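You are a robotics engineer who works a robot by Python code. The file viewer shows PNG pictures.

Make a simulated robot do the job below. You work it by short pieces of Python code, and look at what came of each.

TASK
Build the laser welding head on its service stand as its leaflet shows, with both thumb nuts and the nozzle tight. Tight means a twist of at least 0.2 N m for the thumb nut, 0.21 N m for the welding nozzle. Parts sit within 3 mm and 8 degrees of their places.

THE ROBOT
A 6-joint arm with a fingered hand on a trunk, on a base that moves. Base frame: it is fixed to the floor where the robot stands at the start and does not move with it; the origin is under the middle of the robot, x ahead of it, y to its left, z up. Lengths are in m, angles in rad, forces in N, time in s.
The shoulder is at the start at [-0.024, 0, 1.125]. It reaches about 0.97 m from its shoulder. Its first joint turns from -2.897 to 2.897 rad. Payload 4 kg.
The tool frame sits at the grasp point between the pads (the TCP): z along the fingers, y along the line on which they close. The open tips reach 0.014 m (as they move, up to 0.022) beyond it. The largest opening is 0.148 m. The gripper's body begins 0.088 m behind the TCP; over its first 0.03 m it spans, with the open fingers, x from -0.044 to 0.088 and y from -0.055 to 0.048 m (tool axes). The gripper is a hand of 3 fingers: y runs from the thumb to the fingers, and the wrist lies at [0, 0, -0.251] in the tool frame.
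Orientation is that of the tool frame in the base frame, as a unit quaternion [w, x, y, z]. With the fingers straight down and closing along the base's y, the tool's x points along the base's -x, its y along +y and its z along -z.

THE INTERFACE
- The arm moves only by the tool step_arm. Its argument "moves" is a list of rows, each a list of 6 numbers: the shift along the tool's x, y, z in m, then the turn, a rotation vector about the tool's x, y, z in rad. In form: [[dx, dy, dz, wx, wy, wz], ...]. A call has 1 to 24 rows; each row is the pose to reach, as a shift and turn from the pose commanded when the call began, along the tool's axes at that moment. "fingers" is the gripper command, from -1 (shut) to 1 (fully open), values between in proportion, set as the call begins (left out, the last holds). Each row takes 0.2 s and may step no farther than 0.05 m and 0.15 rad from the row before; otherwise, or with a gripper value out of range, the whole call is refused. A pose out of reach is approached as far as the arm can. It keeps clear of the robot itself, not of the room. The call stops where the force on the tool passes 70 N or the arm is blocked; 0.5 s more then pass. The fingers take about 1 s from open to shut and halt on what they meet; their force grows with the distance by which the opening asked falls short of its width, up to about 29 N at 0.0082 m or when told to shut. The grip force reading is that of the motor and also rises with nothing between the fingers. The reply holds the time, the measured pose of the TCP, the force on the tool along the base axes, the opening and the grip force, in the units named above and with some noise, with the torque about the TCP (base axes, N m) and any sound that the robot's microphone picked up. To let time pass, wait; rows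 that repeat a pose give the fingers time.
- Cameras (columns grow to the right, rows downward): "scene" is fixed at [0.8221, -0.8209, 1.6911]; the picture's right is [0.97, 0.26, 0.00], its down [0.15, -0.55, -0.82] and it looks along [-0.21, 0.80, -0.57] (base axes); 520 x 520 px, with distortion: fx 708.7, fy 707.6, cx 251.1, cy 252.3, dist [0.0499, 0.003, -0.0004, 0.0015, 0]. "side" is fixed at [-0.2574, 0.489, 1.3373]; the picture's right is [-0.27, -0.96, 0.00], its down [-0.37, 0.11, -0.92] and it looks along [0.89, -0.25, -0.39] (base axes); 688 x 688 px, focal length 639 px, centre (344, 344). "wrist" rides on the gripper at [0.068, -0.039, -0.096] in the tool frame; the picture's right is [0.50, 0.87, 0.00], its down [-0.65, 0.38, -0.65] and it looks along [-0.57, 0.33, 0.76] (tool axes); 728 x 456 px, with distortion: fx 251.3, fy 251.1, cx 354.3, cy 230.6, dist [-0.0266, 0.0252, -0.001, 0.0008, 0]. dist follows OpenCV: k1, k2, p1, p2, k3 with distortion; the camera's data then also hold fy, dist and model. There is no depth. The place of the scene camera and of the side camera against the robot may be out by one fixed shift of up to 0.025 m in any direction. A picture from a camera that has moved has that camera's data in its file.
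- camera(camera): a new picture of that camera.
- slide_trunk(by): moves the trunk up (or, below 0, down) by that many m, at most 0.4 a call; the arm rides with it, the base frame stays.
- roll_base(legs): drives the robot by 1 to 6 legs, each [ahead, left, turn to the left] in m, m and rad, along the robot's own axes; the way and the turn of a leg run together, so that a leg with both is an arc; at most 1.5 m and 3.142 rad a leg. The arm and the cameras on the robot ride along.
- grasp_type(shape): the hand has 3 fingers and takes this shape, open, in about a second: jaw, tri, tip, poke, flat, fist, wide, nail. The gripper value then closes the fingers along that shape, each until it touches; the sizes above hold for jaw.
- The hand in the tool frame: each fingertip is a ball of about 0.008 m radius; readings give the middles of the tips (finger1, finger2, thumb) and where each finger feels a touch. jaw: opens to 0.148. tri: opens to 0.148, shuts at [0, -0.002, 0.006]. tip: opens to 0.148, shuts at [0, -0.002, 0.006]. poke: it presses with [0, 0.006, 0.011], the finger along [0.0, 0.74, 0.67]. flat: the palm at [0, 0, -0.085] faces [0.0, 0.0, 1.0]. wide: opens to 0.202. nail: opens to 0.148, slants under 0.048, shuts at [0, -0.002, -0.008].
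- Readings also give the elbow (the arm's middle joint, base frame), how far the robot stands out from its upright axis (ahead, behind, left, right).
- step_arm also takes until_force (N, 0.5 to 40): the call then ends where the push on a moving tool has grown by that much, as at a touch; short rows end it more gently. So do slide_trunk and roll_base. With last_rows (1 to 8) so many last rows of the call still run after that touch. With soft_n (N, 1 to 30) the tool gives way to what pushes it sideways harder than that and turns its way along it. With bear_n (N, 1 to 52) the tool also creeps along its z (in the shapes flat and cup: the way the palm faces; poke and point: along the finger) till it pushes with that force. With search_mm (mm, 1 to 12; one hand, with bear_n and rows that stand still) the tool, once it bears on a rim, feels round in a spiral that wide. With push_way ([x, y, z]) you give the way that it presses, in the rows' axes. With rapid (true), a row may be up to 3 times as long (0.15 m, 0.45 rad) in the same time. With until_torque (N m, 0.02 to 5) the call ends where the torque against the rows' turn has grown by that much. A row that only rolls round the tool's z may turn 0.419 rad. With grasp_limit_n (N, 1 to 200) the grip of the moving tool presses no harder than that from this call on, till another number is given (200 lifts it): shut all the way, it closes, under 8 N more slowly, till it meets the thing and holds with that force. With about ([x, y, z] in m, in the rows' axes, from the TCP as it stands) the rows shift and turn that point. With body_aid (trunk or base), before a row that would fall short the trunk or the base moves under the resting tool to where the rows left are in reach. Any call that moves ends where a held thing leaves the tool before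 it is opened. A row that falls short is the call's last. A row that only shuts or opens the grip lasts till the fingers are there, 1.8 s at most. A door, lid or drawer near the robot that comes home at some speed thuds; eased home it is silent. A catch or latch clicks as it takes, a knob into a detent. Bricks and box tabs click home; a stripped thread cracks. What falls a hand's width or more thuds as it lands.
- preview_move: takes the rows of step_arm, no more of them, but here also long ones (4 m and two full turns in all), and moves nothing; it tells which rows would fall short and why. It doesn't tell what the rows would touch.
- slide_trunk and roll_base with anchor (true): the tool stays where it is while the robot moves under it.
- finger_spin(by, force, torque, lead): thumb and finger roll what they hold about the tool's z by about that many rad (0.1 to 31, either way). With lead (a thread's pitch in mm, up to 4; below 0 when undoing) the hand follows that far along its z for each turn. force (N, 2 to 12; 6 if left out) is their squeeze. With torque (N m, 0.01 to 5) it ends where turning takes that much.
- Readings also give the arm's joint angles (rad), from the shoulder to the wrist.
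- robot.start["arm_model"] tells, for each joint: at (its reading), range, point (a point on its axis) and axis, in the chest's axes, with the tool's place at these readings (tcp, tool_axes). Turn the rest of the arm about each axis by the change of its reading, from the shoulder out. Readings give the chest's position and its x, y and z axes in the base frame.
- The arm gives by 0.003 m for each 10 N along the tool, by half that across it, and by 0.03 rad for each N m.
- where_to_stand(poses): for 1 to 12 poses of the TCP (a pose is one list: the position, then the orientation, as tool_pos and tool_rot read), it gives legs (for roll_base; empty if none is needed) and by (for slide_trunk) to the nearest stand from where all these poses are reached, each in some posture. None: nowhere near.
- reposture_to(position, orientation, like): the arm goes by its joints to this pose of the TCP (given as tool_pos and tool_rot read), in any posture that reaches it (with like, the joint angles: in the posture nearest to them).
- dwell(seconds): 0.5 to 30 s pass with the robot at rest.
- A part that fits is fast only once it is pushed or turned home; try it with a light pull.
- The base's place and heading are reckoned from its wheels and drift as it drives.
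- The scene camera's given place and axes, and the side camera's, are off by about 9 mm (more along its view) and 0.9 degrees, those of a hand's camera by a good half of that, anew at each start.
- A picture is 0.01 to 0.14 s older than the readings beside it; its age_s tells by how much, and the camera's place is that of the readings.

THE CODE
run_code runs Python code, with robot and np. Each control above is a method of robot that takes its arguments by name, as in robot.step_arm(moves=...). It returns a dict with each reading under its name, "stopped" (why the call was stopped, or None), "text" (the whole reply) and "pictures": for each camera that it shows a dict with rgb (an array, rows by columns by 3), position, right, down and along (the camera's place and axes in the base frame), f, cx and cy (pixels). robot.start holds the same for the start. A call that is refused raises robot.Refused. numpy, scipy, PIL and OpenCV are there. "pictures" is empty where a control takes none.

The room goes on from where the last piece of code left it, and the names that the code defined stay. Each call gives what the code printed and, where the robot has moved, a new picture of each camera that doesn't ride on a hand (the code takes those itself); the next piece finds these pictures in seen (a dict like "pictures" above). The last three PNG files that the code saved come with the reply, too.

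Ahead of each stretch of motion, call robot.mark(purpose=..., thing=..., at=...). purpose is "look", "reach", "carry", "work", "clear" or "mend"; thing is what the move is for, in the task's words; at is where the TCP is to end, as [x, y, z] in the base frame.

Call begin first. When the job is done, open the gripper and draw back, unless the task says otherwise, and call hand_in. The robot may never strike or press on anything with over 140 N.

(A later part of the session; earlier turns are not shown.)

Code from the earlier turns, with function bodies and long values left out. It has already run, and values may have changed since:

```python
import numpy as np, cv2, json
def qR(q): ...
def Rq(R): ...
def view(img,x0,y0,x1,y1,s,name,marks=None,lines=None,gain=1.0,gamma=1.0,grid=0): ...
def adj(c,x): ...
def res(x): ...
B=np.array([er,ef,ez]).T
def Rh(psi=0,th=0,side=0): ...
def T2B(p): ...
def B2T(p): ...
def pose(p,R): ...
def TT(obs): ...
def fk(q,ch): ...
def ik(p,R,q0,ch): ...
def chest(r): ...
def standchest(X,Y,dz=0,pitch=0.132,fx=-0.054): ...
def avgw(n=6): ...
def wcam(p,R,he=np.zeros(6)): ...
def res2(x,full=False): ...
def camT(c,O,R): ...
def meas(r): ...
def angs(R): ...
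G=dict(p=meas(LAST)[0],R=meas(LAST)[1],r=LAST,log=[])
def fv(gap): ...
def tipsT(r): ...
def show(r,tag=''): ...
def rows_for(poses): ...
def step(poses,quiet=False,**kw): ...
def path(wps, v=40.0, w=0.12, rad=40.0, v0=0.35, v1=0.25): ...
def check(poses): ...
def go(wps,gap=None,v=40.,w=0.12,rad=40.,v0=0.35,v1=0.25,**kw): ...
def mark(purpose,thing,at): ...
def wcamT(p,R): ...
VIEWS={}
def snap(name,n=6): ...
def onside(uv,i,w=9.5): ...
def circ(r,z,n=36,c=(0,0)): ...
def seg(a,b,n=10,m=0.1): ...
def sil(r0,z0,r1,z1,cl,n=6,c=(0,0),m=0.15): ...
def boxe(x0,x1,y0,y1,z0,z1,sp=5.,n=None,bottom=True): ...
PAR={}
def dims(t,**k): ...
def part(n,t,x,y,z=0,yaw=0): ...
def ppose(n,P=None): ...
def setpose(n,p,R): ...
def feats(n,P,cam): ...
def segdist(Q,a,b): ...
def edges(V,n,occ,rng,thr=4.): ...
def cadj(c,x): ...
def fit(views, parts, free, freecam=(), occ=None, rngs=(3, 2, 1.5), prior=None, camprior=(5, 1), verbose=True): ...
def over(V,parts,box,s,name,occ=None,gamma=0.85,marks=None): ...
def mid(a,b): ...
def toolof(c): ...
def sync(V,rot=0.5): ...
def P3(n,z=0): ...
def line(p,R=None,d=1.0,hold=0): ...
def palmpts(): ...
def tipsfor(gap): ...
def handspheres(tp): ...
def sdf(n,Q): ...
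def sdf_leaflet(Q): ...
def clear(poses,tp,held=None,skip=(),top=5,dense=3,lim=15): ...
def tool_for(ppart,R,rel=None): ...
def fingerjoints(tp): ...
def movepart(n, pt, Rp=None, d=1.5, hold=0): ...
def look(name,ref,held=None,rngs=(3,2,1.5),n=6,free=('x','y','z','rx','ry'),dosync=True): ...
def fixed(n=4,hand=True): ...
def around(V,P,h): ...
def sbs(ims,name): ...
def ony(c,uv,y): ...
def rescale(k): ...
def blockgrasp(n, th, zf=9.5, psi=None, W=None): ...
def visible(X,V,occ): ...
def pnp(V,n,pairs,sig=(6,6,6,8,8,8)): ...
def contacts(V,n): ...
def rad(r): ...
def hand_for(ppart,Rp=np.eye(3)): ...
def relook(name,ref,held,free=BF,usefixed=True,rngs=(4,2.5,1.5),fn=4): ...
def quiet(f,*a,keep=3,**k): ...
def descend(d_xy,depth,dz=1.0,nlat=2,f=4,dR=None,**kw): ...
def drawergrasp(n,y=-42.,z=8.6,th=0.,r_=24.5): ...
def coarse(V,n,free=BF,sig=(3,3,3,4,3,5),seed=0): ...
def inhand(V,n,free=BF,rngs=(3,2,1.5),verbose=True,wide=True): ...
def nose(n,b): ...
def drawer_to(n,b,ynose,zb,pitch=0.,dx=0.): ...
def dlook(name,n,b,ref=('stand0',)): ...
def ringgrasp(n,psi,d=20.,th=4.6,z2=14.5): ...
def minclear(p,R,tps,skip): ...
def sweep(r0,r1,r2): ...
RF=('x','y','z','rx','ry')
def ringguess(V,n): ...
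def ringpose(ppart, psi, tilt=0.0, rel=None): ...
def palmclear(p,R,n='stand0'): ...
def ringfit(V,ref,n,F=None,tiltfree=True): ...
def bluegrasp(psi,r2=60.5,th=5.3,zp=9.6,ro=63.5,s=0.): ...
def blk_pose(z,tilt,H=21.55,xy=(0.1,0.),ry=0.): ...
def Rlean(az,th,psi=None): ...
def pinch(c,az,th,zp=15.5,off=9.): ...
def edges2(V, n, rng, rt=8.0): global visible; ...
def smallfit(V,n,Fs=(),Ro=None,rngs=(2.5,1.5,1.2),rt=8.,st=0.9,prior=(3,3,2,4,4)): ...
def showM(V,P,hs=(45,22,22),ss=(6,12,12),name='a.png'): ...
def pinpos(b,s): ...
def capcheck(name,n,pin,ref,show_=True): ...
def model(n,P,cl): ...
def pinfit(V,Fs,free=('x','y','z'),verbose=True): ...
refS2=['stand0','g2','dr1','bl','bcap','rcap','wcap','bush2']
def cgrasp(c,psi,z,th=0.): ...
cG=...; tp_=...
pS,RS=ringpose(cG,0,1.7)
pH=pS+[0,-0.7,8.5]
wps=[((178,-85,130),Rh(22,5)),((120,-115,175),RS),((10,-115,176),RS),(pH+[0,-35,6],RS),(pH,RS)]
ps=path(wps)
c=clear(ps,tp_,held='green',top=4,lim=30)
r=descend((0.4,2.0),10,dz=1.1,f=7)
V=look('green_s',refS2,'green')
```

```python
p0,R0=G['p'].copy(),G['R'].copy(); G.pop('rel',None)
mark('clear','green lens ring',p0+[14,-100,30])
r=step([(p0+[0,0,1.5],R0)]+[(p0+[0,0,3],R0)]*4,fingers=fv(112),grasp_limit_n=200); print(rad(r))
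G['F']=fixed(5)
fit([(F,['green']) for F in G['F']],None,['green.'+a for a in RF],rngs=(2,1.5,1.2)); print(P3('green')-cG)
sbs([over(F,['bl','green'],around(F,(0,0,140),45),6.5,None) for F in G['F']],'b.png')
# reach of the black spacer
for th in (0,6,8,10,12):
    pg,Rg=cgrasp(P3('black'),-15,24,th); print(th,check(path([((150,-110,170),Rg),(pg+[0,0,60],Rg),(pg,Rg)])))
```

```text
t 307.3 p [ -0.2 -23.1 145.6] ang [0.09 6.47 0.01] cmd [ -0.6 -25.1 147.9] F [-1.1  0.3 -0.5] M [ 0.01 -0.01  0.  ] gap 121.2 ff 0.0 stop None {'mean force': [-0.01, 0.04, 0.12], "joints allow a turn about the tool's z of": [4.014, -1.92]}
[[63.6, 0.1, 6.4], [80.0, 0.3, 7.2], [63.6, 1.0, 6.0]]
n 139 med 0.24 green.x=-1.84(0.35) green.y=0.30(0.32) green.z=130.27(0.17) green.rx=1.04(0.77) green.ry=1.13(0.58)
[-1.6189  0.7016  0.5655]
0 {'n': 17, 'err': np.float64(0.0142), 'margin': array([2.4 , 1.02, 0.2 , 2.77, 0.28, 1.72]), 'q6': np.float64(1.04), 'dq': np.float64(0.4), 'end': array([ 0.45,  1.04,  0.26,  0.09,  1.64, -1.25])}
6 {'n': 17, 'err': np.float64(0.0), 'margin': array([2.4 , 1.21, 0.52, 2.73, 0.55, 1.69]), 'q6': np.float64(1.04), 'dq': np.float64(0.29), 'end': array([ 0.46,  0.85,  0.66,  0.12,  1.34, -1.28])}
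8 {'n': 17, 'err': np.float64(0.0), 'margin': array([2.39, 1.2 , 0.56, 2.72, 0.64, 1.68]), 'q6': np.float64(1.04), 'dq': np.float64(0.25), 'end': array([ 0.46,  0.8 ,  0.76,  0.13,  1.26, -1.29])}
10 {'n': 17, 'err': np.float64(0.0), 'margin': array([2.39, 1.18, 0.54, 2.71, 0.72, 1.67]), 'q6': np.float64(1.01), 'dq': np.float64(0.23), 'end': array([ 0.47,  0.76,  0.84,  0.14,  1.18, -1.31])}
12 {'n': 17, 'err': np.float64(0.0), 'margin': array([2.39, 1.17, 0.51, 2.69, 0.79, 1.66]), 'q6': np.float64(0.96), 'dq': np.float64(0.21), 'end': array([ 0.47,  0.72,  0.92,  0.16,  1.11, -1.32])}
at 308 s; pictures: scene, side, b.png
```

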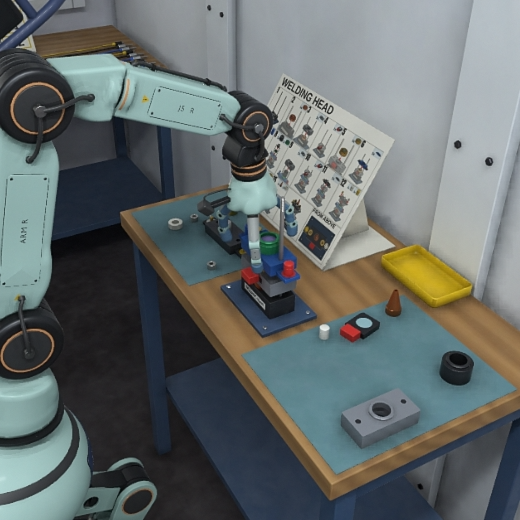

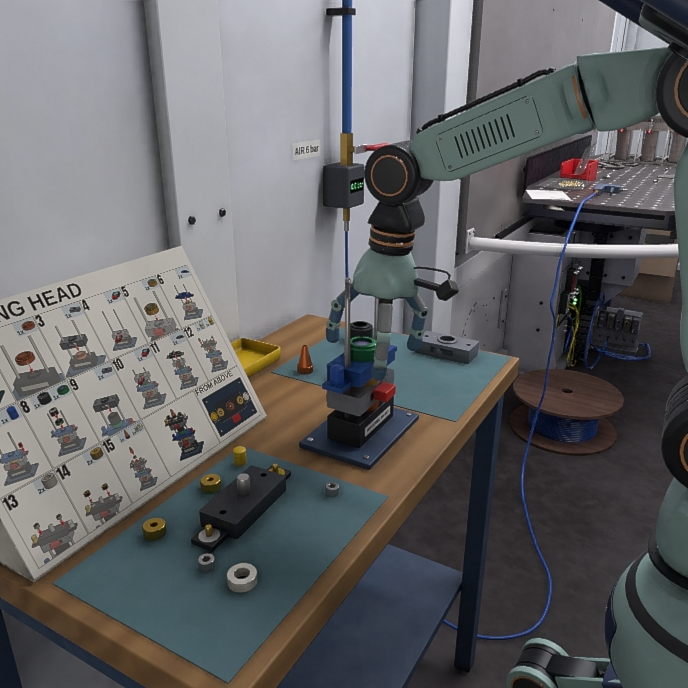

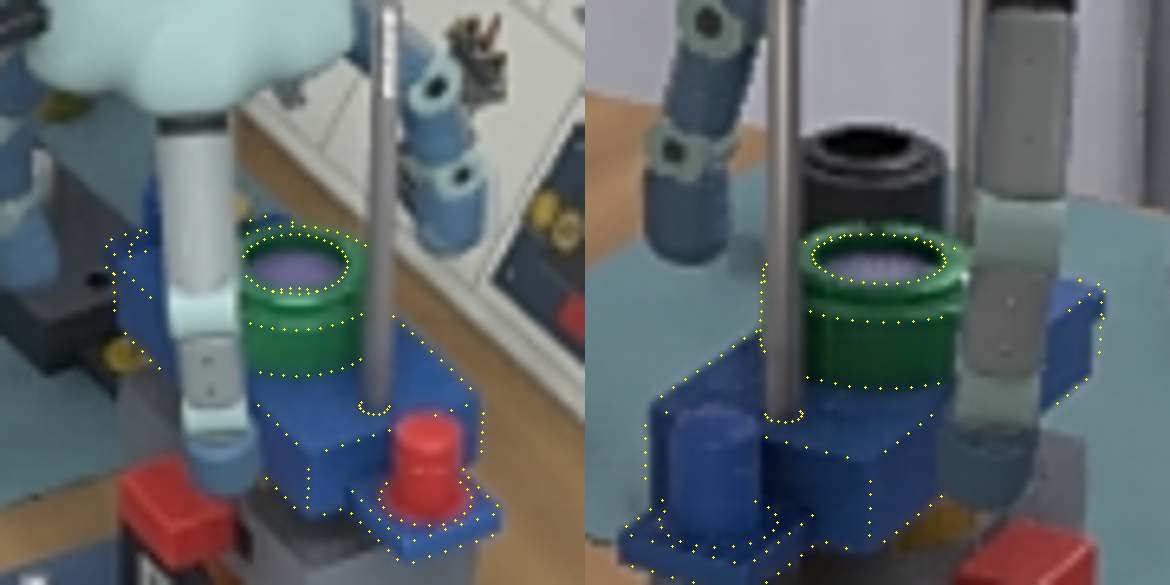

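```python
setpose('green',np.array([-1.2,0.2,130.0]),np.eye(3))
cB=P3('green')+[0,0,PAR['green.h']]
for th,z in ((7,24),(6,25),(5,25.5)):
    p,R=cgrasp(cB,0,z,th); print(th,z,palmclear(p,R),clear([(p,R)]*2,50,top=4,skip=('black',)))
p0,R0=G['p'].copy(),G['R'].copy()
pg,Rg=cgrasp(P3('black'),-15,24.5,6.5)
wps=[(p0+[0,-3,32],R0),(p0+[0,-98,32],R0),((130,-118,175),Rh(-5,6.5)),((285,100,125),Rg),(pg+[0,-4,62],Rg),(pg+[0,0,45],Rg),(pg+[0,0,26],Rg)]
ps=path(wps,rad=25); print(check(ps)); print(clear(ps,112,top=5,lim=30))
```

```text
7 24 4.7 palm-stand0 4.7@0; d0-stand0 8.6@0; t0-stand0 9.8@0; d2-stand0 9.9@0
6 25 5.5 palm-stand0 5.5@0; d0-stand0 8.5@0; d2-stand0 9.8@0; t0-stand0 9.8@0
5 25.5 5.9 palm-stand0 5.9@0; d0-stand0 8.4@0; d2-stand0 9.7@0; t0-stand0 9.8@0
{'n': 19, 'err': np.float64(0.0), 'margin': array([2.38, 1.08, 0.49, 2.72, 0.53, 1.57]), 'q6': np.float64(1.04), 'dq': np.float64(0.27), 'end': array([ 0.46,  0.83,  0.61,  0.12,  1.39, -1.28])}
palm-stand0 6.1@0; t1-green 11.9@0; d1-green 18.0@0; t1-bl 26.7@0; t2-bl 28.3@0
at 308 s; pictures: none, as the robot has not moved
```

```python
r=step(ps[:7],quiet=True); assert not r['stopped']; print(G['p'].round(0))
mark('reach','black spacer',pg)
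r=step(ps[7:],fingers=fv(78))
refK=['noz','black','dr2','wcap','g1']
V=look('black_h',refK)
G['F']=fixed(6)
fit([(V,['black'])]+[(F,['black']) for F in G['F']],None,['black.x','black.y'],rngs=(2,1.5,1.2))
fit([(F,['bl','green']) for F in G['F']],None,['green.'+a for a in 'xyz']+['bl.'+a for a in ('x','y','z','yaw')],rngs=(2,1.5,1.2)); print(P3('green')-P3('bl'))
over(V,refK,(0,0,728,456),1.6,'a.png')
sbs([over(F,['bl','green'],around(F,(0,0,140),45),6.5,None) for F in G['F']],'b.png')
```

```text
[ 110. -119.  176.]
 t 312.4 p [327.4 181.9  52.8] ang [-15.22   6.63  -0.07] cmd [324.9 181.3  56.5] F [1.3 0.2 0.7] M [ 0.02 -0.02  0.02] gap 77.8 ff 0.0 stop None {"joints allow a turn about the tool's z of": [4.189, -1.571]}
black_h meas [327.4 181.9  52.8] [-15.22   6.63  -0.07] from cam [325.7 181.6  52.1] [-15.06   6.66  -0.11] cmd [324.9 181.3  56.5] [-15.    6.5   0. ]
n 124 med 0.15 
  cam 0 [ 0.02  0.36 -0.7  -0.45 -0.09  0.17] [0.26 0.39 0.31 0.19 0.08 0.07]
vision [325.47 181.23  53.6 ] [-14.91   6.19   0.15] minus meas [-1.95 -0.67  0.78] minus cmd [ 0.61 -0.03 -2.86]
n 259 med 0.19 black.x=325.02(0.06) black.y=181.92(0.06)
n 391 med 0.21 green.x=-0.82(0.41) green.y=0.48(0.27) green.z=129.98(0.22) bl.x=-0.90(0.26) bl.y=-0.12(0.20) bl.z=107.97(0.17) bl.yaw=0.17(0.17)
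[ 0.078   0.6    22.0084]
at 312 s; pictures: scene, side, a.png, b.png
```

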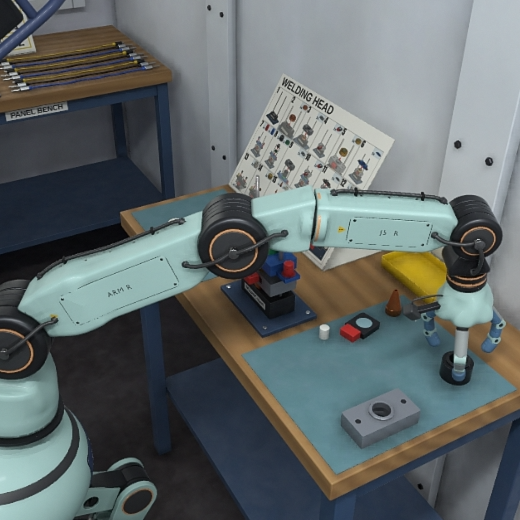

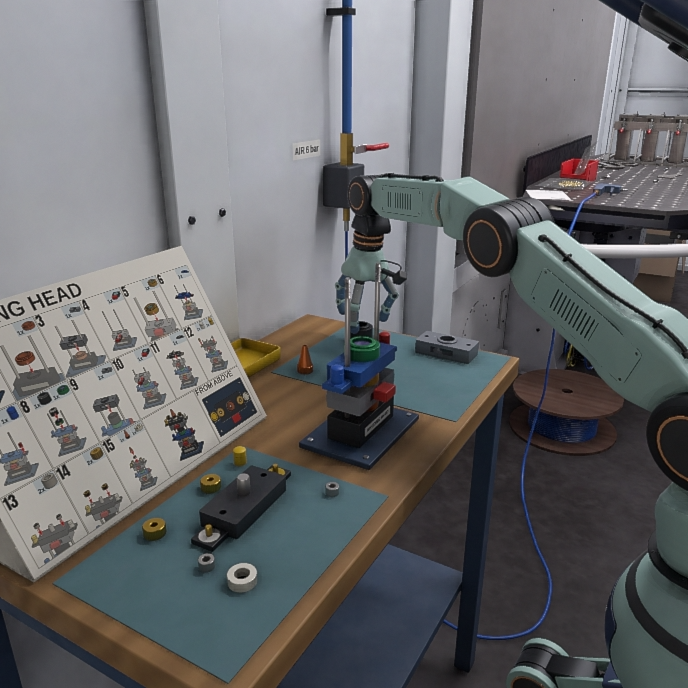

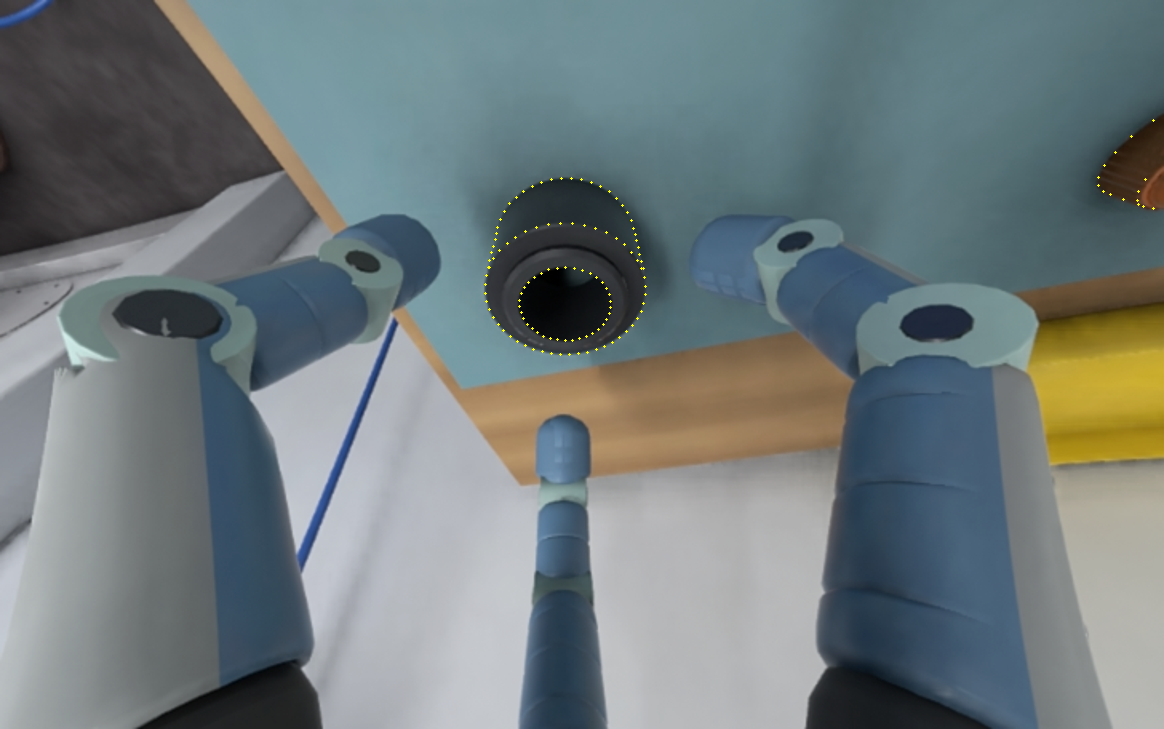

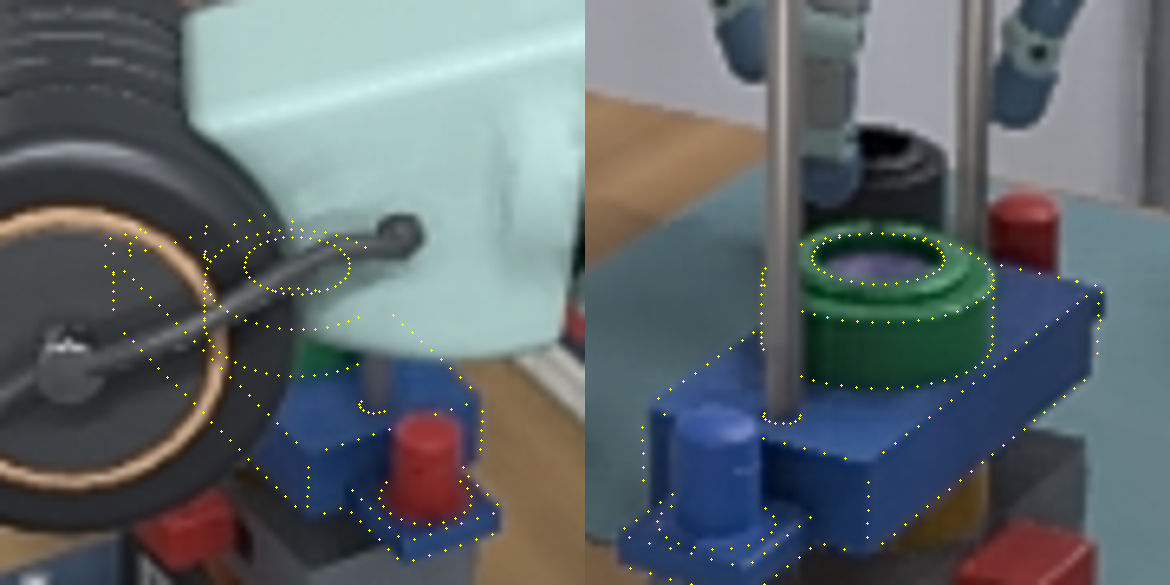

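```python
pg,Rg=cgrasp(P3('black'),-15,24,6.4)
d=pg-G['p']; print(d); d[:2]*=0.6
p0=G['p'].copy()
ps=[(p0+[d[0]*a,d[1]*a,d[2]*b],G['R']) for a,b in ((0.5,0.15),(1,0.4),(1,0.65),(1,0.85),(1,0.95),(1,1))]
r=step(ps,until_force=3)
V=look('black_g',refK); contacts(V,'black'); d=pg-G['p']; print(d)
if np.abs(d).max()<2.2:
    r=step([(G['p']+d*0.5,G['R'])]*3,fingers=-1,grasp_limit_n=7); print(rad(r))
    r=step([(G['p'],G['R'])]*3,fingers=-1,grasp_limit_n=11); print(rad(r))
    V=look('black_c',['noz','dr2','wcap','g1'])
    fit([(V,['black'])],None,['black.'+a for a in RF],rngs=(4,2.5,1.5,1.2)); contacts(V,'black')
    p,R=toolof(V['cam']); pp,Rp=ppose('black'); G['rel']=(R.T@(pp-p),R.T@Rp); print(B.T@G['rel'][0])
over(V,['black'],(250,130,470,330),4,'a.png')
```

```text
[ -0.6169   0.0402 -23.6405]
 t 314.0 p [326.4 181.4  28.7] ang [-15.22   6.63  -0.07] cmd [325.1 181.3  30. ] F [-0.5  0.3  0.8] M [-0.01  0.02  0.  ] gap 77.8 ff 0.0 stop None {"joints allow a turn about the tool's z of": [4.189, -1.571]}
black_g meas [326.4 181.4  28.7] [-15.22   6.63  -0.07] from cam [325.1 182.2  28.7] [-15.04   6.65  -0.16] cmd [325.1 181.3  30. ] [-15.     6.39   0.05]
n 113 med 0.15 
  cam 0 [-0.57  0.61  1.06 -0.37  0.02  0.04] [0.61 0.3  0.27 0.16 0.22 0.39]
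vision [324.71 181.56  30.03] [-15.04   6.2    0.02] minus meas [-1.65  0.17  1.31] minus cmd [-0.38  0.31  0.07]
tips in part [[-45.1, -12.7, 21.6], [12.5, 45.6, 28.9], [33.0, -32.4, 21.0]] touch []
[ 0.1368 -0.2898 -0.0703]
 t 316.0 p [326.4 181.3  28.6] ang [-15.22   6.57   0.03] cmd [324.8 181.4  30. ] F [ 0.1  0.4 -0.3] M [-0.05 -0.02  0.02] gap 46.6 ff 7.5 stop None {'mean force': [0.14, 0.31, 0.42], 'touch': [[0.0218, 0.0118, 0.0068], [-0.0211, 0.0127, 0.0055], [-0.0004, -0.0261, 0.0066]], "joints allow a turn about the tool's z of": [4.189, -1.571]}
[[30.2, -0.6, 5.9], [29.3, -0.0, 5.3], [31.4, 0.2, 6.1]]
 t 316.7 p [326.5 181.1  28.5] ang [-15.22   6.57   0.03] cmd [324.8 181.4  30. ] F [-0.4 -0.1 -0.5] M [-0.02 -0.02  0.02] gap 46.6 ff 11.2 stop None {'mean force': [0.09, -0.34, 0.21], 'touch': [[0.022, 0.0135, 0.0059], [-0.0206, 0.0128, 0.0041], [0.0003, -0.0251, 0.0058]], "joints allow a turn about the tool's z of": [4.189, -1.571]}
[[31.3, 0.2, 4.9], [29.3, -0.0, 5.3], [31.4, 0.2, 6.1]]
black_c meas [326.5 181.1  28.5] [-15.22   6.57   0.03] from cam [325.3 181.9  28.5] [-15.05   6.61  -0.13] cmd [324.8 181.4  30. ] [-15.07   6.38  -0.02]
Traceback (most recent call last):
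  File "code167", line 10, in <module>
    V=look('black_c',['noz','dr2','wcap','g1'])
  File "code29", line 11, in look
    fit([V],ref,[],freecam=[0],rngs=rngs,camprior=(2,0.4))
    ~~~^^^^^^^^^^^^^^^^^^^^^^^^^^^^^^^^^^^^^^^^^^^^^^^^^^^
  File "code16", line 134, in fit
    r0=rs(x,range(len(M))); st_=np.r_[0,np.cumsum([len(a) for a in r0])]; r=np.concatenate(r0)
                                                                            ~~~~~~~~~~~~~~^^^^
ValueError: need at least one array to concatenate
at 317 s; pictures: scene, side
```

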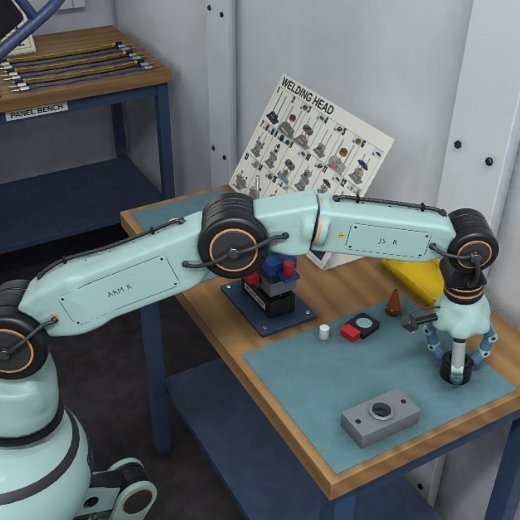

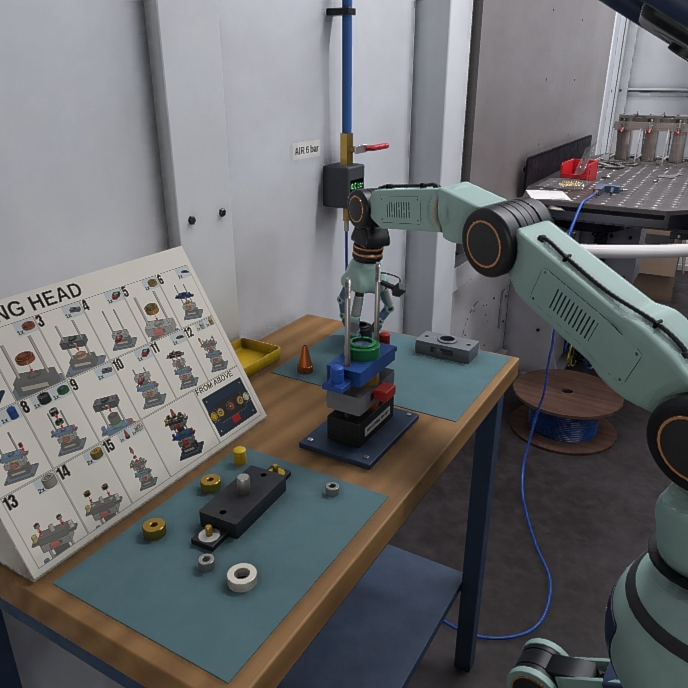

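```python
V=VIEWS['black_c']; V['cam']=wcamT(G['p'],G['R'])
fit([(V,['black'])],None,['black.'+a for a in RF],rngs=(4,2.5,1.5,1.2)); contacts(V,'black')
p,R=toolof(V['cam']); pp,Rp=ppose('black'); G['rel']=(R.T@(pp-p),R.T@Rp); print(B.T@G['rel'][0])
cB=P3('green')+[0,0,PAR['green.h']]
pS,RS=ringpose(cB,0,0.); print(pS,angs(RS),palmclear(pS,RS))
pH=pS+[0,-0.5,9.5]; p0=G['p'].copy(); tp_=np.array(G['r']['fingertips'])*1000
wps=[(p0+[0,-2,30],G['R']),((270,60,150),RS),((140,-100,205),RS),((10,-105,205),RS),(pH+[0,-35,6],RS),(pH,RS)]
ps=path(wps); print(check(ps)); c=clear(ps,tp_,held='black',top=5,lim=30); print(c)
mark('carry','black spacer',pS)
r=go(wps,v=38)
refS3=refS2+['green']
V=look('black_hov',refS2,'black'); G['F']=fixed(5); ringfit(V,refS2,'black'); print(P3('black')-cB,palmclear(G['p']-[0,0,9],G['R']))
over(V,refS3+['black'],(0,0,728,456),1.6,'a.png')
sbs([over(F,['green','black'],around(F,(0,0,160),45),6.5,None) for F in G['F']],'b.png')
```

```text
n 94 med 0.15 black.x=324.27(0.14) black.y=182.62(0.15) black.z=0.48(0.17) black.rx=0.67(0.19) black.ry=0.14(0.30)
tips in part [[-29.7, -8.2, 23.0], [8.1, 27.9, 27.2], [22.7, -22.6, 22.0]] touch [[-24.5, -6.2, 22.3], [6.1, 23.0, 27.9], [18.2, -18.2, 22.6]]
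[-0.7913 -2.2586 29.4482]
[ -0.1816  -0.2327 176.0407] [-0.    5.76  0.29] 3.9
{'n': 19, 'err': np.float64(0.0), 'margin': array([2.36, 1.13, 0.61, 2.71, 0.64, 1.4 ]), 'q6': np.float64(1.18), 'dq': np.float64(0.22), 'end': array([-0.07, -0.06,  1.7 , -0.03,  1.19, -1.  ])}
HELD-green 7.1@17; d0-stand0 9.3@18; d2-stand0 9.7@18; f0-stand0 10.7@18; f2-stand0 10.9@18
 t 321.2 p [  1.4  -0.9 184.4] ang [-0.15  5.69  0.27] cmd [ -0.2  -0.7 185.5] F [-0.8 -0.4 -1.2] M [ 0.   -0.03  0.03] gap 45.8 ff 11.3 stop None {'touch': [[0.0223, 0.0129, 0.006], [-0.0215, 0.0125, 0.0051], [0.0004, -0.0249, 0.0063]], "joints allow a turn about the tool's z of": [4.014, -1.92]}
black_hov meas [  1.4  -0.9 184.4] [-0.15  5.69  0.27] from cam [  1.8   0.  183.7] [-0.19  5.75  0.16] cmd [ -0.2  -0.7 185.5] [-0.    5.76  0.29]
n 407 med 0.28 
  cam 0 [ 0.58 -1.09  0.27 -0.   -0.08  0.04] [0.1  0.12 0.15 0.04 0.03 0.04]
score 0.79 n 90 med 0.19 black.x=0.42(0.15) black.y=-0.29(0.23) black.z=155.59(0.19) black.rx=0.91(0.23) black.ry=-0.68(0.32)
in hand (right,fwd,along) [-0.93 -1.55 29.63] lean fwd 4.82 side -0.36 yaw 15.04
vision [  1.18  -1.71 185.23] [-0.07  5.73  0.32] minus meas [-0.27 -0.8   0.8 ] minus cmd [ 1.36 -0.98 -0.31]
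n 553 med 0.21 black.x=0.41(0.15) black.y=-0.36(0.23) black.z=155.66(0.21) black.rx=0.91(0.23) black.ry=-0.62(0.27) ring.Ro=25.97(0.10) black.Ri=14.77(0.07)
  cam 0 [ 0.03 -0.07 -0.07  0.03  0.01  0.01] [0.1  0.12 0.14 0.04 0.03 0.03]
vision [  1.19  -1.74 185.2 ] [-0.06  5.76  0.31] minus meas [-0.26 -0.83  0.77] minus cmd [ 1.37 -1.01 -0.34]
[ 1.2338 -0.8323  9.1512] 4.5
at 321 s; pictures: scene, side, a.png, b.png
```

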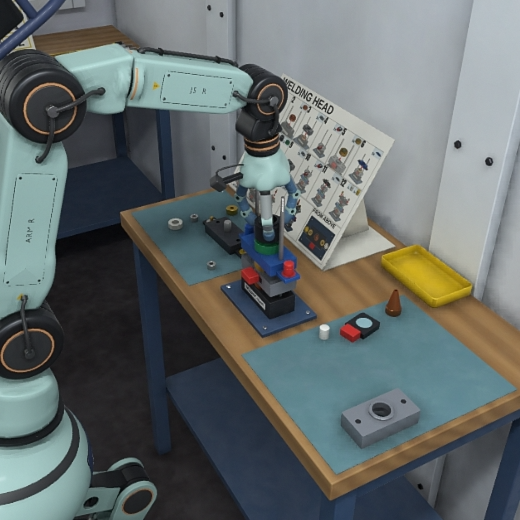

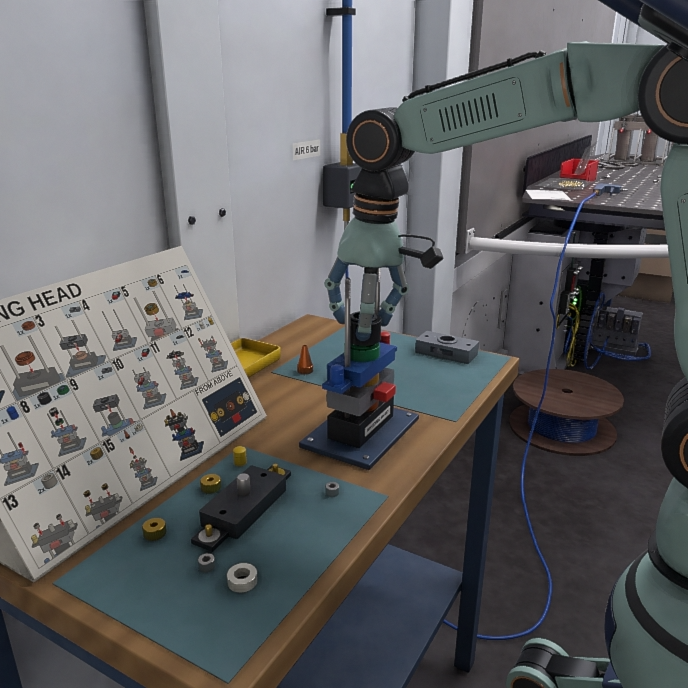

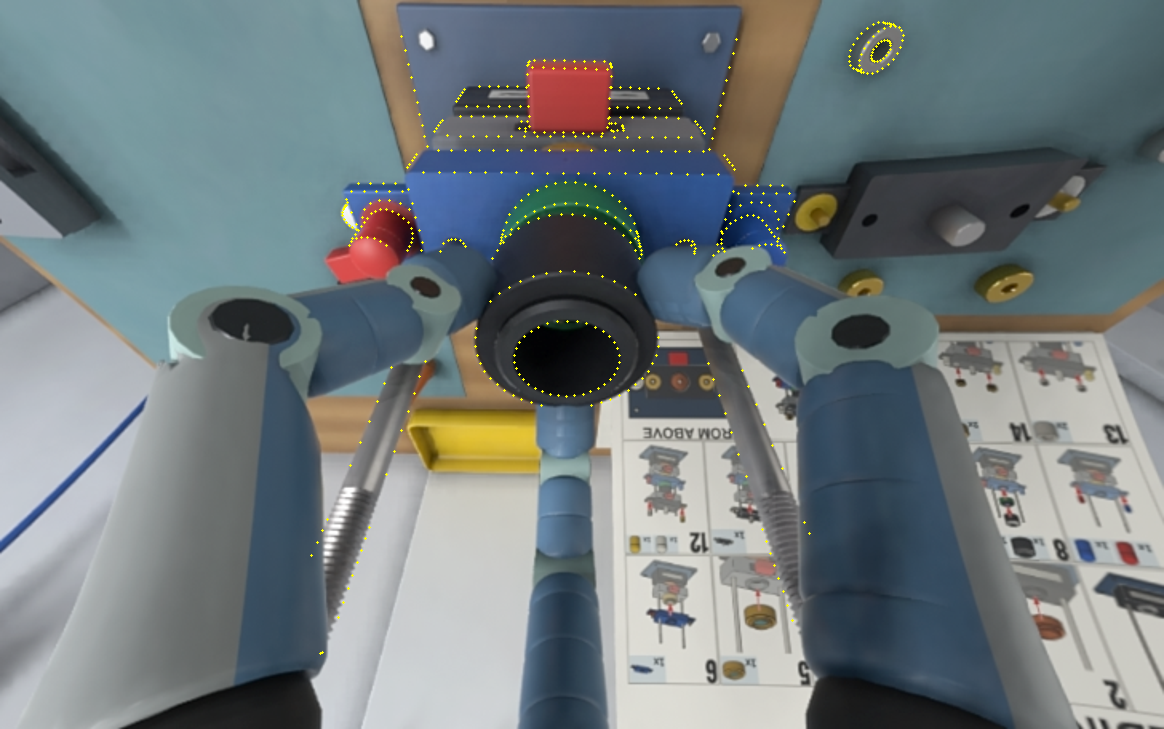

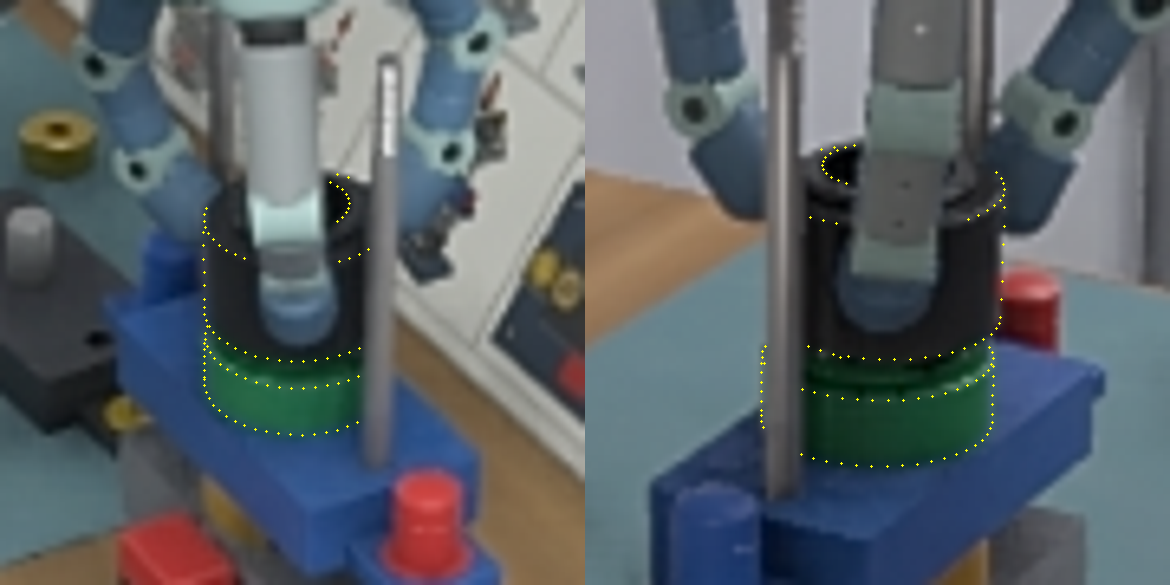

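```python
r=descend((-0.9,0.5),11.5,dz=1.2,f=6)
V=look('black_s',refS2,'black'); G['F']=fixed(5); ringfit(V,refS2,'black'); print(P3('black')-cB,palmclear(G['p'],G['R']))
sbs([over(F,['green','black'],around(F,(0,0,160),45),6.5,None) for F in G['F']],'b.png')
```

```text
t 323.9 p [  0.4   0.1 176.4] ang [-0.27  5.92  0.15] cmd [  0.3  -1.2 173.7] F [0.7 0.4 4.5] M [-0.04  0.06  0.04] gap 46.0 ff 11.1 stop None {'touch': [[0.0222, 0.0135, 0.0061], [-0.0206, 0.0143, 0.0049], [0.0003, -0.0253, 0.0061]], "joints allow a turn about the tool's z of": [4.014, -1.92]}
black_s meas [  0.4   0.1 176.4] [-0.27  5.92  0.15] from cam [ -0.2   0.  176.1] [-0.33  5.97  0.07] cmd [  0.3  -1.2 173.7] [-0.09  5.74  0.28]
n 368 med 0.25 
  cam 0 [-0.69 -0.5   2.11  0.05 -0.07  0.14] [0.11 0.12 0.15 0.04 0.03 0.04]
score 0.87 n 90 med 0.2 black.x=-1.56(0.14) black.y=0.51(0.16) black.z=147.65(0.17) black.rx=0.63(0.18) black.ry=-0.32(0.30)
in hand (right,fwd,along) [-1.13 -1.36 29.26] lean fwd 5.29 side -0.08 yaw 15.00
vision [ -0.55  -1.16 176.89] [-0.08  5.92  0.24] minus meas [-1.   -1.23  0.47] minus cmd [-0.84  0.08  3.2 ]
n 546 med 0.21 black.x=-1.59(0.14) black.y=0.36(0.17) black.z=147.91(0.17) black.rx=0.47(0.19) black.ry=-0.30(0.25) ring.Ro=25.99(0.08) black.Ri=14.78(0.07)
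  cam 0 [-0.04 -0.05  0.1   0.01 -0.01 -0.  ] [0.1  0.12 0.14 0.04 0.03 0.04]
vision [ -0.57  -1.2  177.  ] [-0.08  5.93  0.25] minus meas [-1.02 -1.27  0.58] minus cmd [-0.86  0.04  3.31]
[-0.7664 -0.1161  1.3984] 5.0
at 324 s; pictures: scene, side, b.png
```

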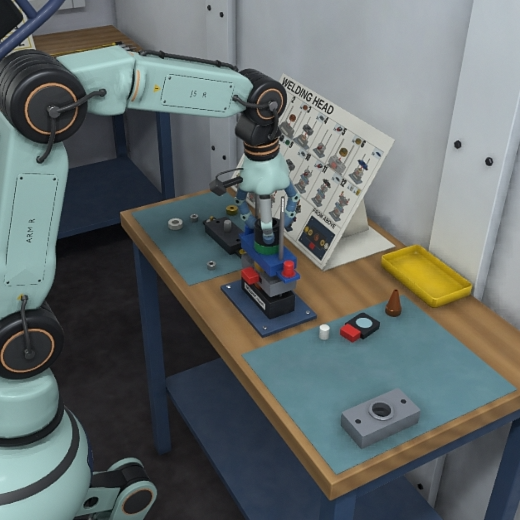

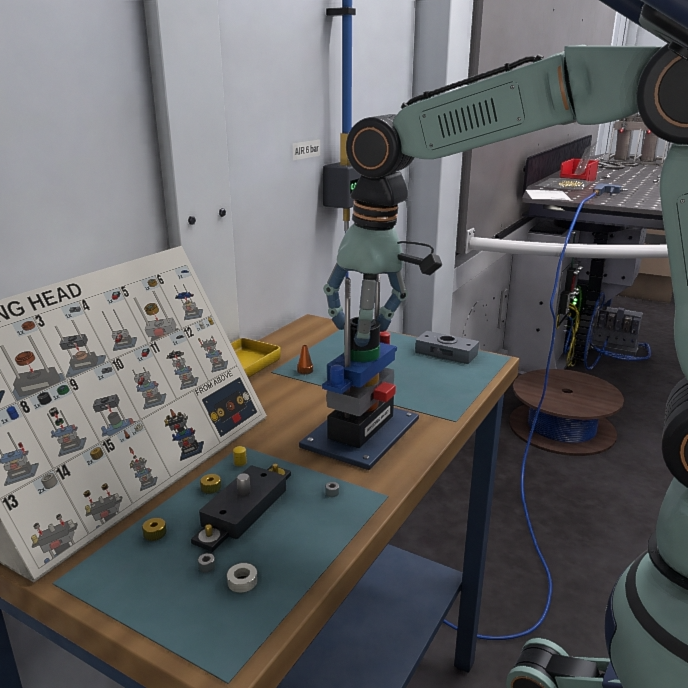

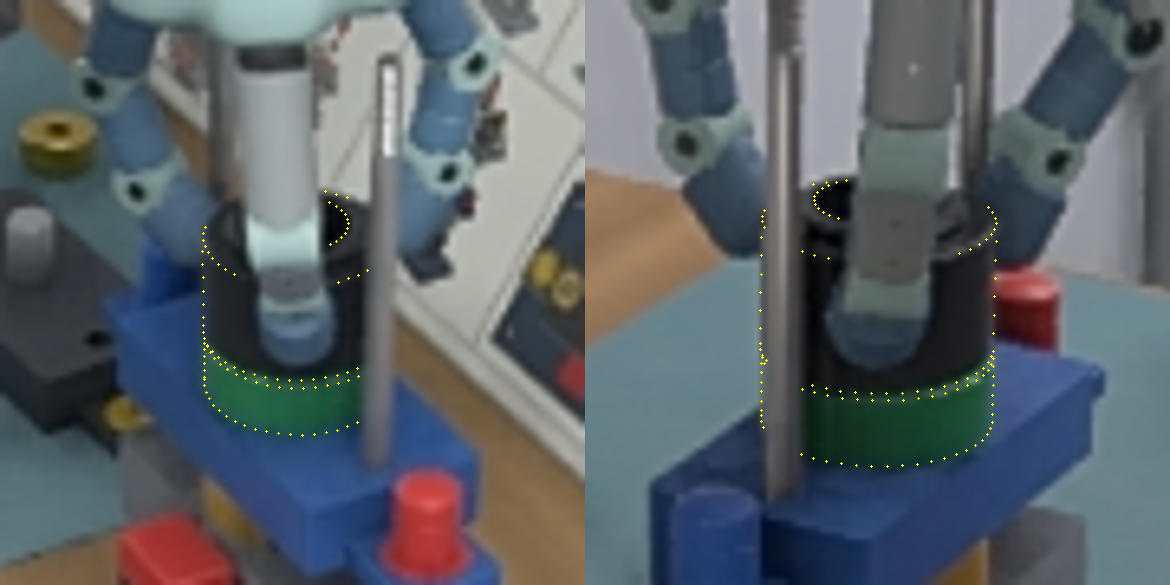

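```python
p0,R0=G['p'].copy(),G['R'].copy(); G.pop('rel',None)
mark('clear','black spacer',p0+[0,-95,32])
r=step([(p0+[0,0,1.5],R0)]+[(p0+[0,0,3],R0)]*2,fingers=fv(86),grasp_limit_n=200); print(rad(r))
setpose('black',np.array([-1.2,0.4,147.2]),np.eye(3))
pg,Rg,r_=blockgrasp('g1',1.5,zf=15); print(pg,r_)
sv=ppose('g1'); setpose('g1',np.array([0,0,178.7]),np.eye(3)); pp_,RR,_=blockgrasp('g1',1.5,zf=15); print(clear([(pp_+[0,0,80],RR),(pp_,RR)],76,top=4,skip=('g1',),dense=8),'|',clear([(pp_,RR)]*2,104,top=3,skip=('g1',))); setpose('g1',*sv)
p0=G['p'].copy()
wps=[(p0+[0,-1,31],R0),(p0+[0,-98,31],R0),((140,-112,190),Rh(-30,3)),((300,-30,115),Rh(-85,1.5)),(pg+[0,0,55],Rg),(pg+[0,0,28],Rg)]
ps=path(wps,rad=25); print(check(ps)); print(clear(ps[:8],86,top=4,lim=30),'|',clear(ps[6:],104,top=4,lim=30))
for p,R,rr in G['log']:
    if 30<rr['t']<62: print(rr['t'],p.round(1),angs(R),rr['finger_gap'],rr['finger_force'],rad(rr),[t is not None for t in rr.get('touch',[])])
```

```text
t 324.9 p [ -0.2  -1.8 174.3] ang [-0.27  5.85  0.25] cmd [ -0.6  -1.2 180. ] F [ 0.4 -0.1  0.6] M [-0.02  0.02 -0.02] gap 84.5 ff 0.0 stop None {"joints allow a turn about the tool's z of": [4.014, -1.92]}
[[50.3, 1.2, 5.4], [50.2, -1.4, 6.3], [49.9, -0.2, 5.4]]
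[338.944    1.0052  21.5976] 45.818685469559185
t1-black 10.0@1 | 
{'n': 21, 'err': np.float64(0.0), 'margin': array([2.23, 1.13, 0.62, 2.74, 0.76, 2.01]), 'q6': np.float64(1.09), 'dq': np.float64(0.11), 'end': array([ 0.62,  0.4 ,  1.46,  0.12,  1.09, -0.17])}
t0-stand0 14.2@0; t2-stand0 14.5@0; d0-stand0 15.0@0; d2-stand0 15.2@0 | t0-g1 12.9@14; t2-g1 12.9@14; t1-g1 17.7@14; d2-g1 18.8@14
30.3 [  0. -30. 100.] [-0. 18. -0.] 0.0631 0.0 [[40.4, -0.1, 6.0], [40.8, -0.0, 5.9], [42.0, 0.5, 6.7]] []
32.6 [-233.9  -63.7   70.2] [-2.68 12.   -0.  ] 0.094 0.1 [[55.1, 0.8, 6.0], [53.9, -0.3, 6.2], [55.7, 0.4, 6.1]] []
34.0 [-234.   -57.8   20.7] [-2.64 12.   -0.  ] 0.094 0.0 [[55.1, 0.8, 6.0], [53.9, -0.3, 6.2], [55.7, 0.4, 6.1]] []
35.3 [-234.   -57.8   19.5] [-2.64 11.5  -0.  ] 0.0937 0.1 [[56.1, -0.1, 5.9], [53.9, -0.3, 6.2], [55.7, 0.4, 6.1]] [True, False, False]
36.8 [-234.   -57.8   19.5] [-2.64 11.5  -0.  ] 0.0603 15.9 [[22.6, -8.2, 0.5], [49.9, -3.4, 6.1], [30.1, 0.3, 2.3]] [True, True, True]
38.7 [-233.6  -58.5   33.4] [-2.76 11.23 -0.06] 0.0649 10.6 [[36.2, 0.2, 4.8], [48.8, 0.6, 6.4], [34.2, 0.4, 5.0]] [True, True, True]
39.6 [-234.5  -60.1   27.7] [-3.03  4.21 -1.35] 0.0643 7.8 [[36.2, 0.2, 4.8], [48.8, 0.6, 6.4], [34.2, 0.4, 5.0]] [True, True, True]
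41.4 [-233.7  -57.3   22.8] [-2.93  4.38 -1.38] 0.0643 8.8 [[36.2, 0.2, 4.8], [50.2, -0.5, 5.9], [34.2, 0.4, 5.0]] [True, True, True]
42.7 [-233.7  -57.3   22.8] [-2.93  4.38 -1.38] 0.0907 0.0 [[52.9, -0.3, 5.8], [54.1, 0.4, 6.2], [52.2, 0.0, 6.4]] []
43.9 [-233.3  -56.2   20. ] [-2.25 12.   -0.  ] 0.0856 0.1 [[50.8, -0.8, 6.0], [50.8, 0.0, 6.1], [51.1, -0.4, 4.9]] []
45.4 [-233.3  -56.2   19.4] [-2.25 12.    0.  ] 0.0684 0.1 [[42.7, 0.2, 5.8], [50.8, 0.0, 6.1], [40.4, -0.3, 6.6]] [True, True, True]
47.3 [-233.8  -56.3   20.1] [-2.36 12.11 -0.11] 0.0643 0.1 [[34.7, -1.5, 6.4], [53.5, 0.4, 6.3], [37.9, -0.4, 5.7]] [True, True, True]
49.7 [-233.8  -58.    30.8] [-2.34 12.11 -0.11] 0.053 12.8 [[19.0, -8.9, 2.0], [51.7, -1.0, 5.9], [25.7, 0.4, 3.2]] [True, True, True]
55.2 [ -2.3 -20.  288.3] [-3.5   9.04  0.09] 0.0529 12.9 [[18.3, -5.5, 1.4], [52.2, -1.4, 6.3], [25.7, 0.4, 3.2]] [True, True, True]
56.5 [ -2.1 -20.3 282. ] [-4.11  9.47  0.1 ] 0.0532 13.1 [[17.1, -6.3, 3.0], [52.2, -1.4, 6.3], [25.7, 0.4, 3.2]] [True, True, True]
59.4 [ -2.2 -20.2 271.4] [-4.33  9.55  0.11] 0.053 12.8 [[17.4, -7.9, 1.3], [52.2, -1.4, 6.3], [25.1, 0.3, 4.0]] [True, True, True]
at 325 s; pictures: scene, side
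```

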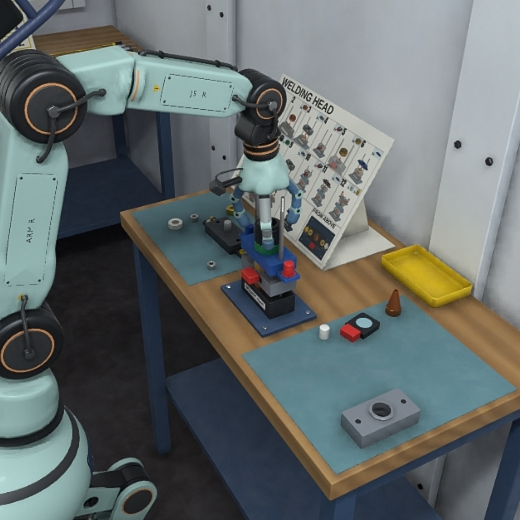

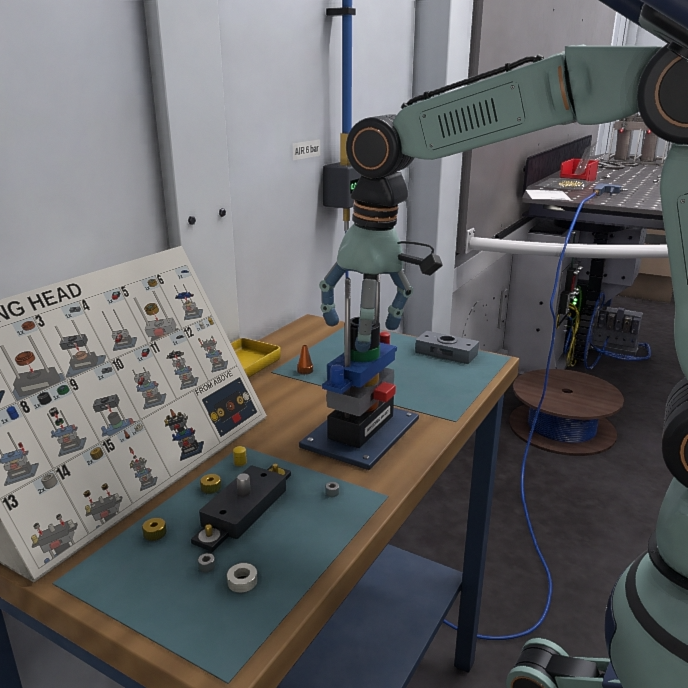

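```python
r=step(ps[:8],quiet=True); assert not r['stopped']; print(G['p'].round(0))
mark('reach','grey block',pg)
r=step(ps[8:],fingers=fv(98))
refg=['g1','dr2','wcap','noz']
V=look('g1_h',refg)
G['F']=fixed(6)
fit([(V,['g1'])]+[(F,['g1']) for F in G['F']],None,['g1.x','g1.y','g1.yaw'],rngs=(2,1.5,1.2))
fit([(F,['bl','green','black']) for F in G['F']],None,['black.'+a for a in 'xyz']+['green.'+a for a in 'xyz'],rngs=(2,1.5,1.2))
over(V,refg,(0,0,728,456),1.6,'a.png')
sbs([over(F,['bl','green','black'],around(F,(0,0,150),50),6,None) for F in G['F']],'b.png')
```

```text
[ 112. -109.  194.]
 t 329.9 p [339.5   1.7  44.7] ang [-89.76   1.62   0.01] cmd [338.9   1.   49.6] F [ 0.8 -0.1 -0.3] M [-0.01  0.03  0.01] gap 96.9 ff 0.1 stop None {"joints allow a turn about the tool's z of": [3.142, -2.793]}
g1_h meas [339.5   1.7  44.7] [-89.76   1.62   0.01] from cam [340.9   2.7  43.2] [-89.9    1.54  -0.09] cmd [338.9   1.   49.6] [-90.05   1.5   -0.  ]
n 167 med 0.14 
  cam 0 [-1.49  0.58 -1.48 -0.07  0.01  0.16] [0.3  0.54 0.31 0.17 0.16 0.14]
vision [337.93   2.16  45.84] [-89.75   1.54   0.04] minus meas [-1.58  0.43  1.11] minus cmd [-1.02  1.15 -3.76]
n 472 med 0.12 g1.x=351.80(0.05) g1.y=0.99(0.06) g1.yaw=-90.07(0.09)
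n 490 med 0.19 black.x=-1.24(0.32) black.y=0.80(0.21) black.z=147.94(0.18) green.x=-0.09(0.44) green.y=1.49(0.29) green.z=129.72(0.31)
at 330 s; pictures: scene, side, a.png, b.png
```

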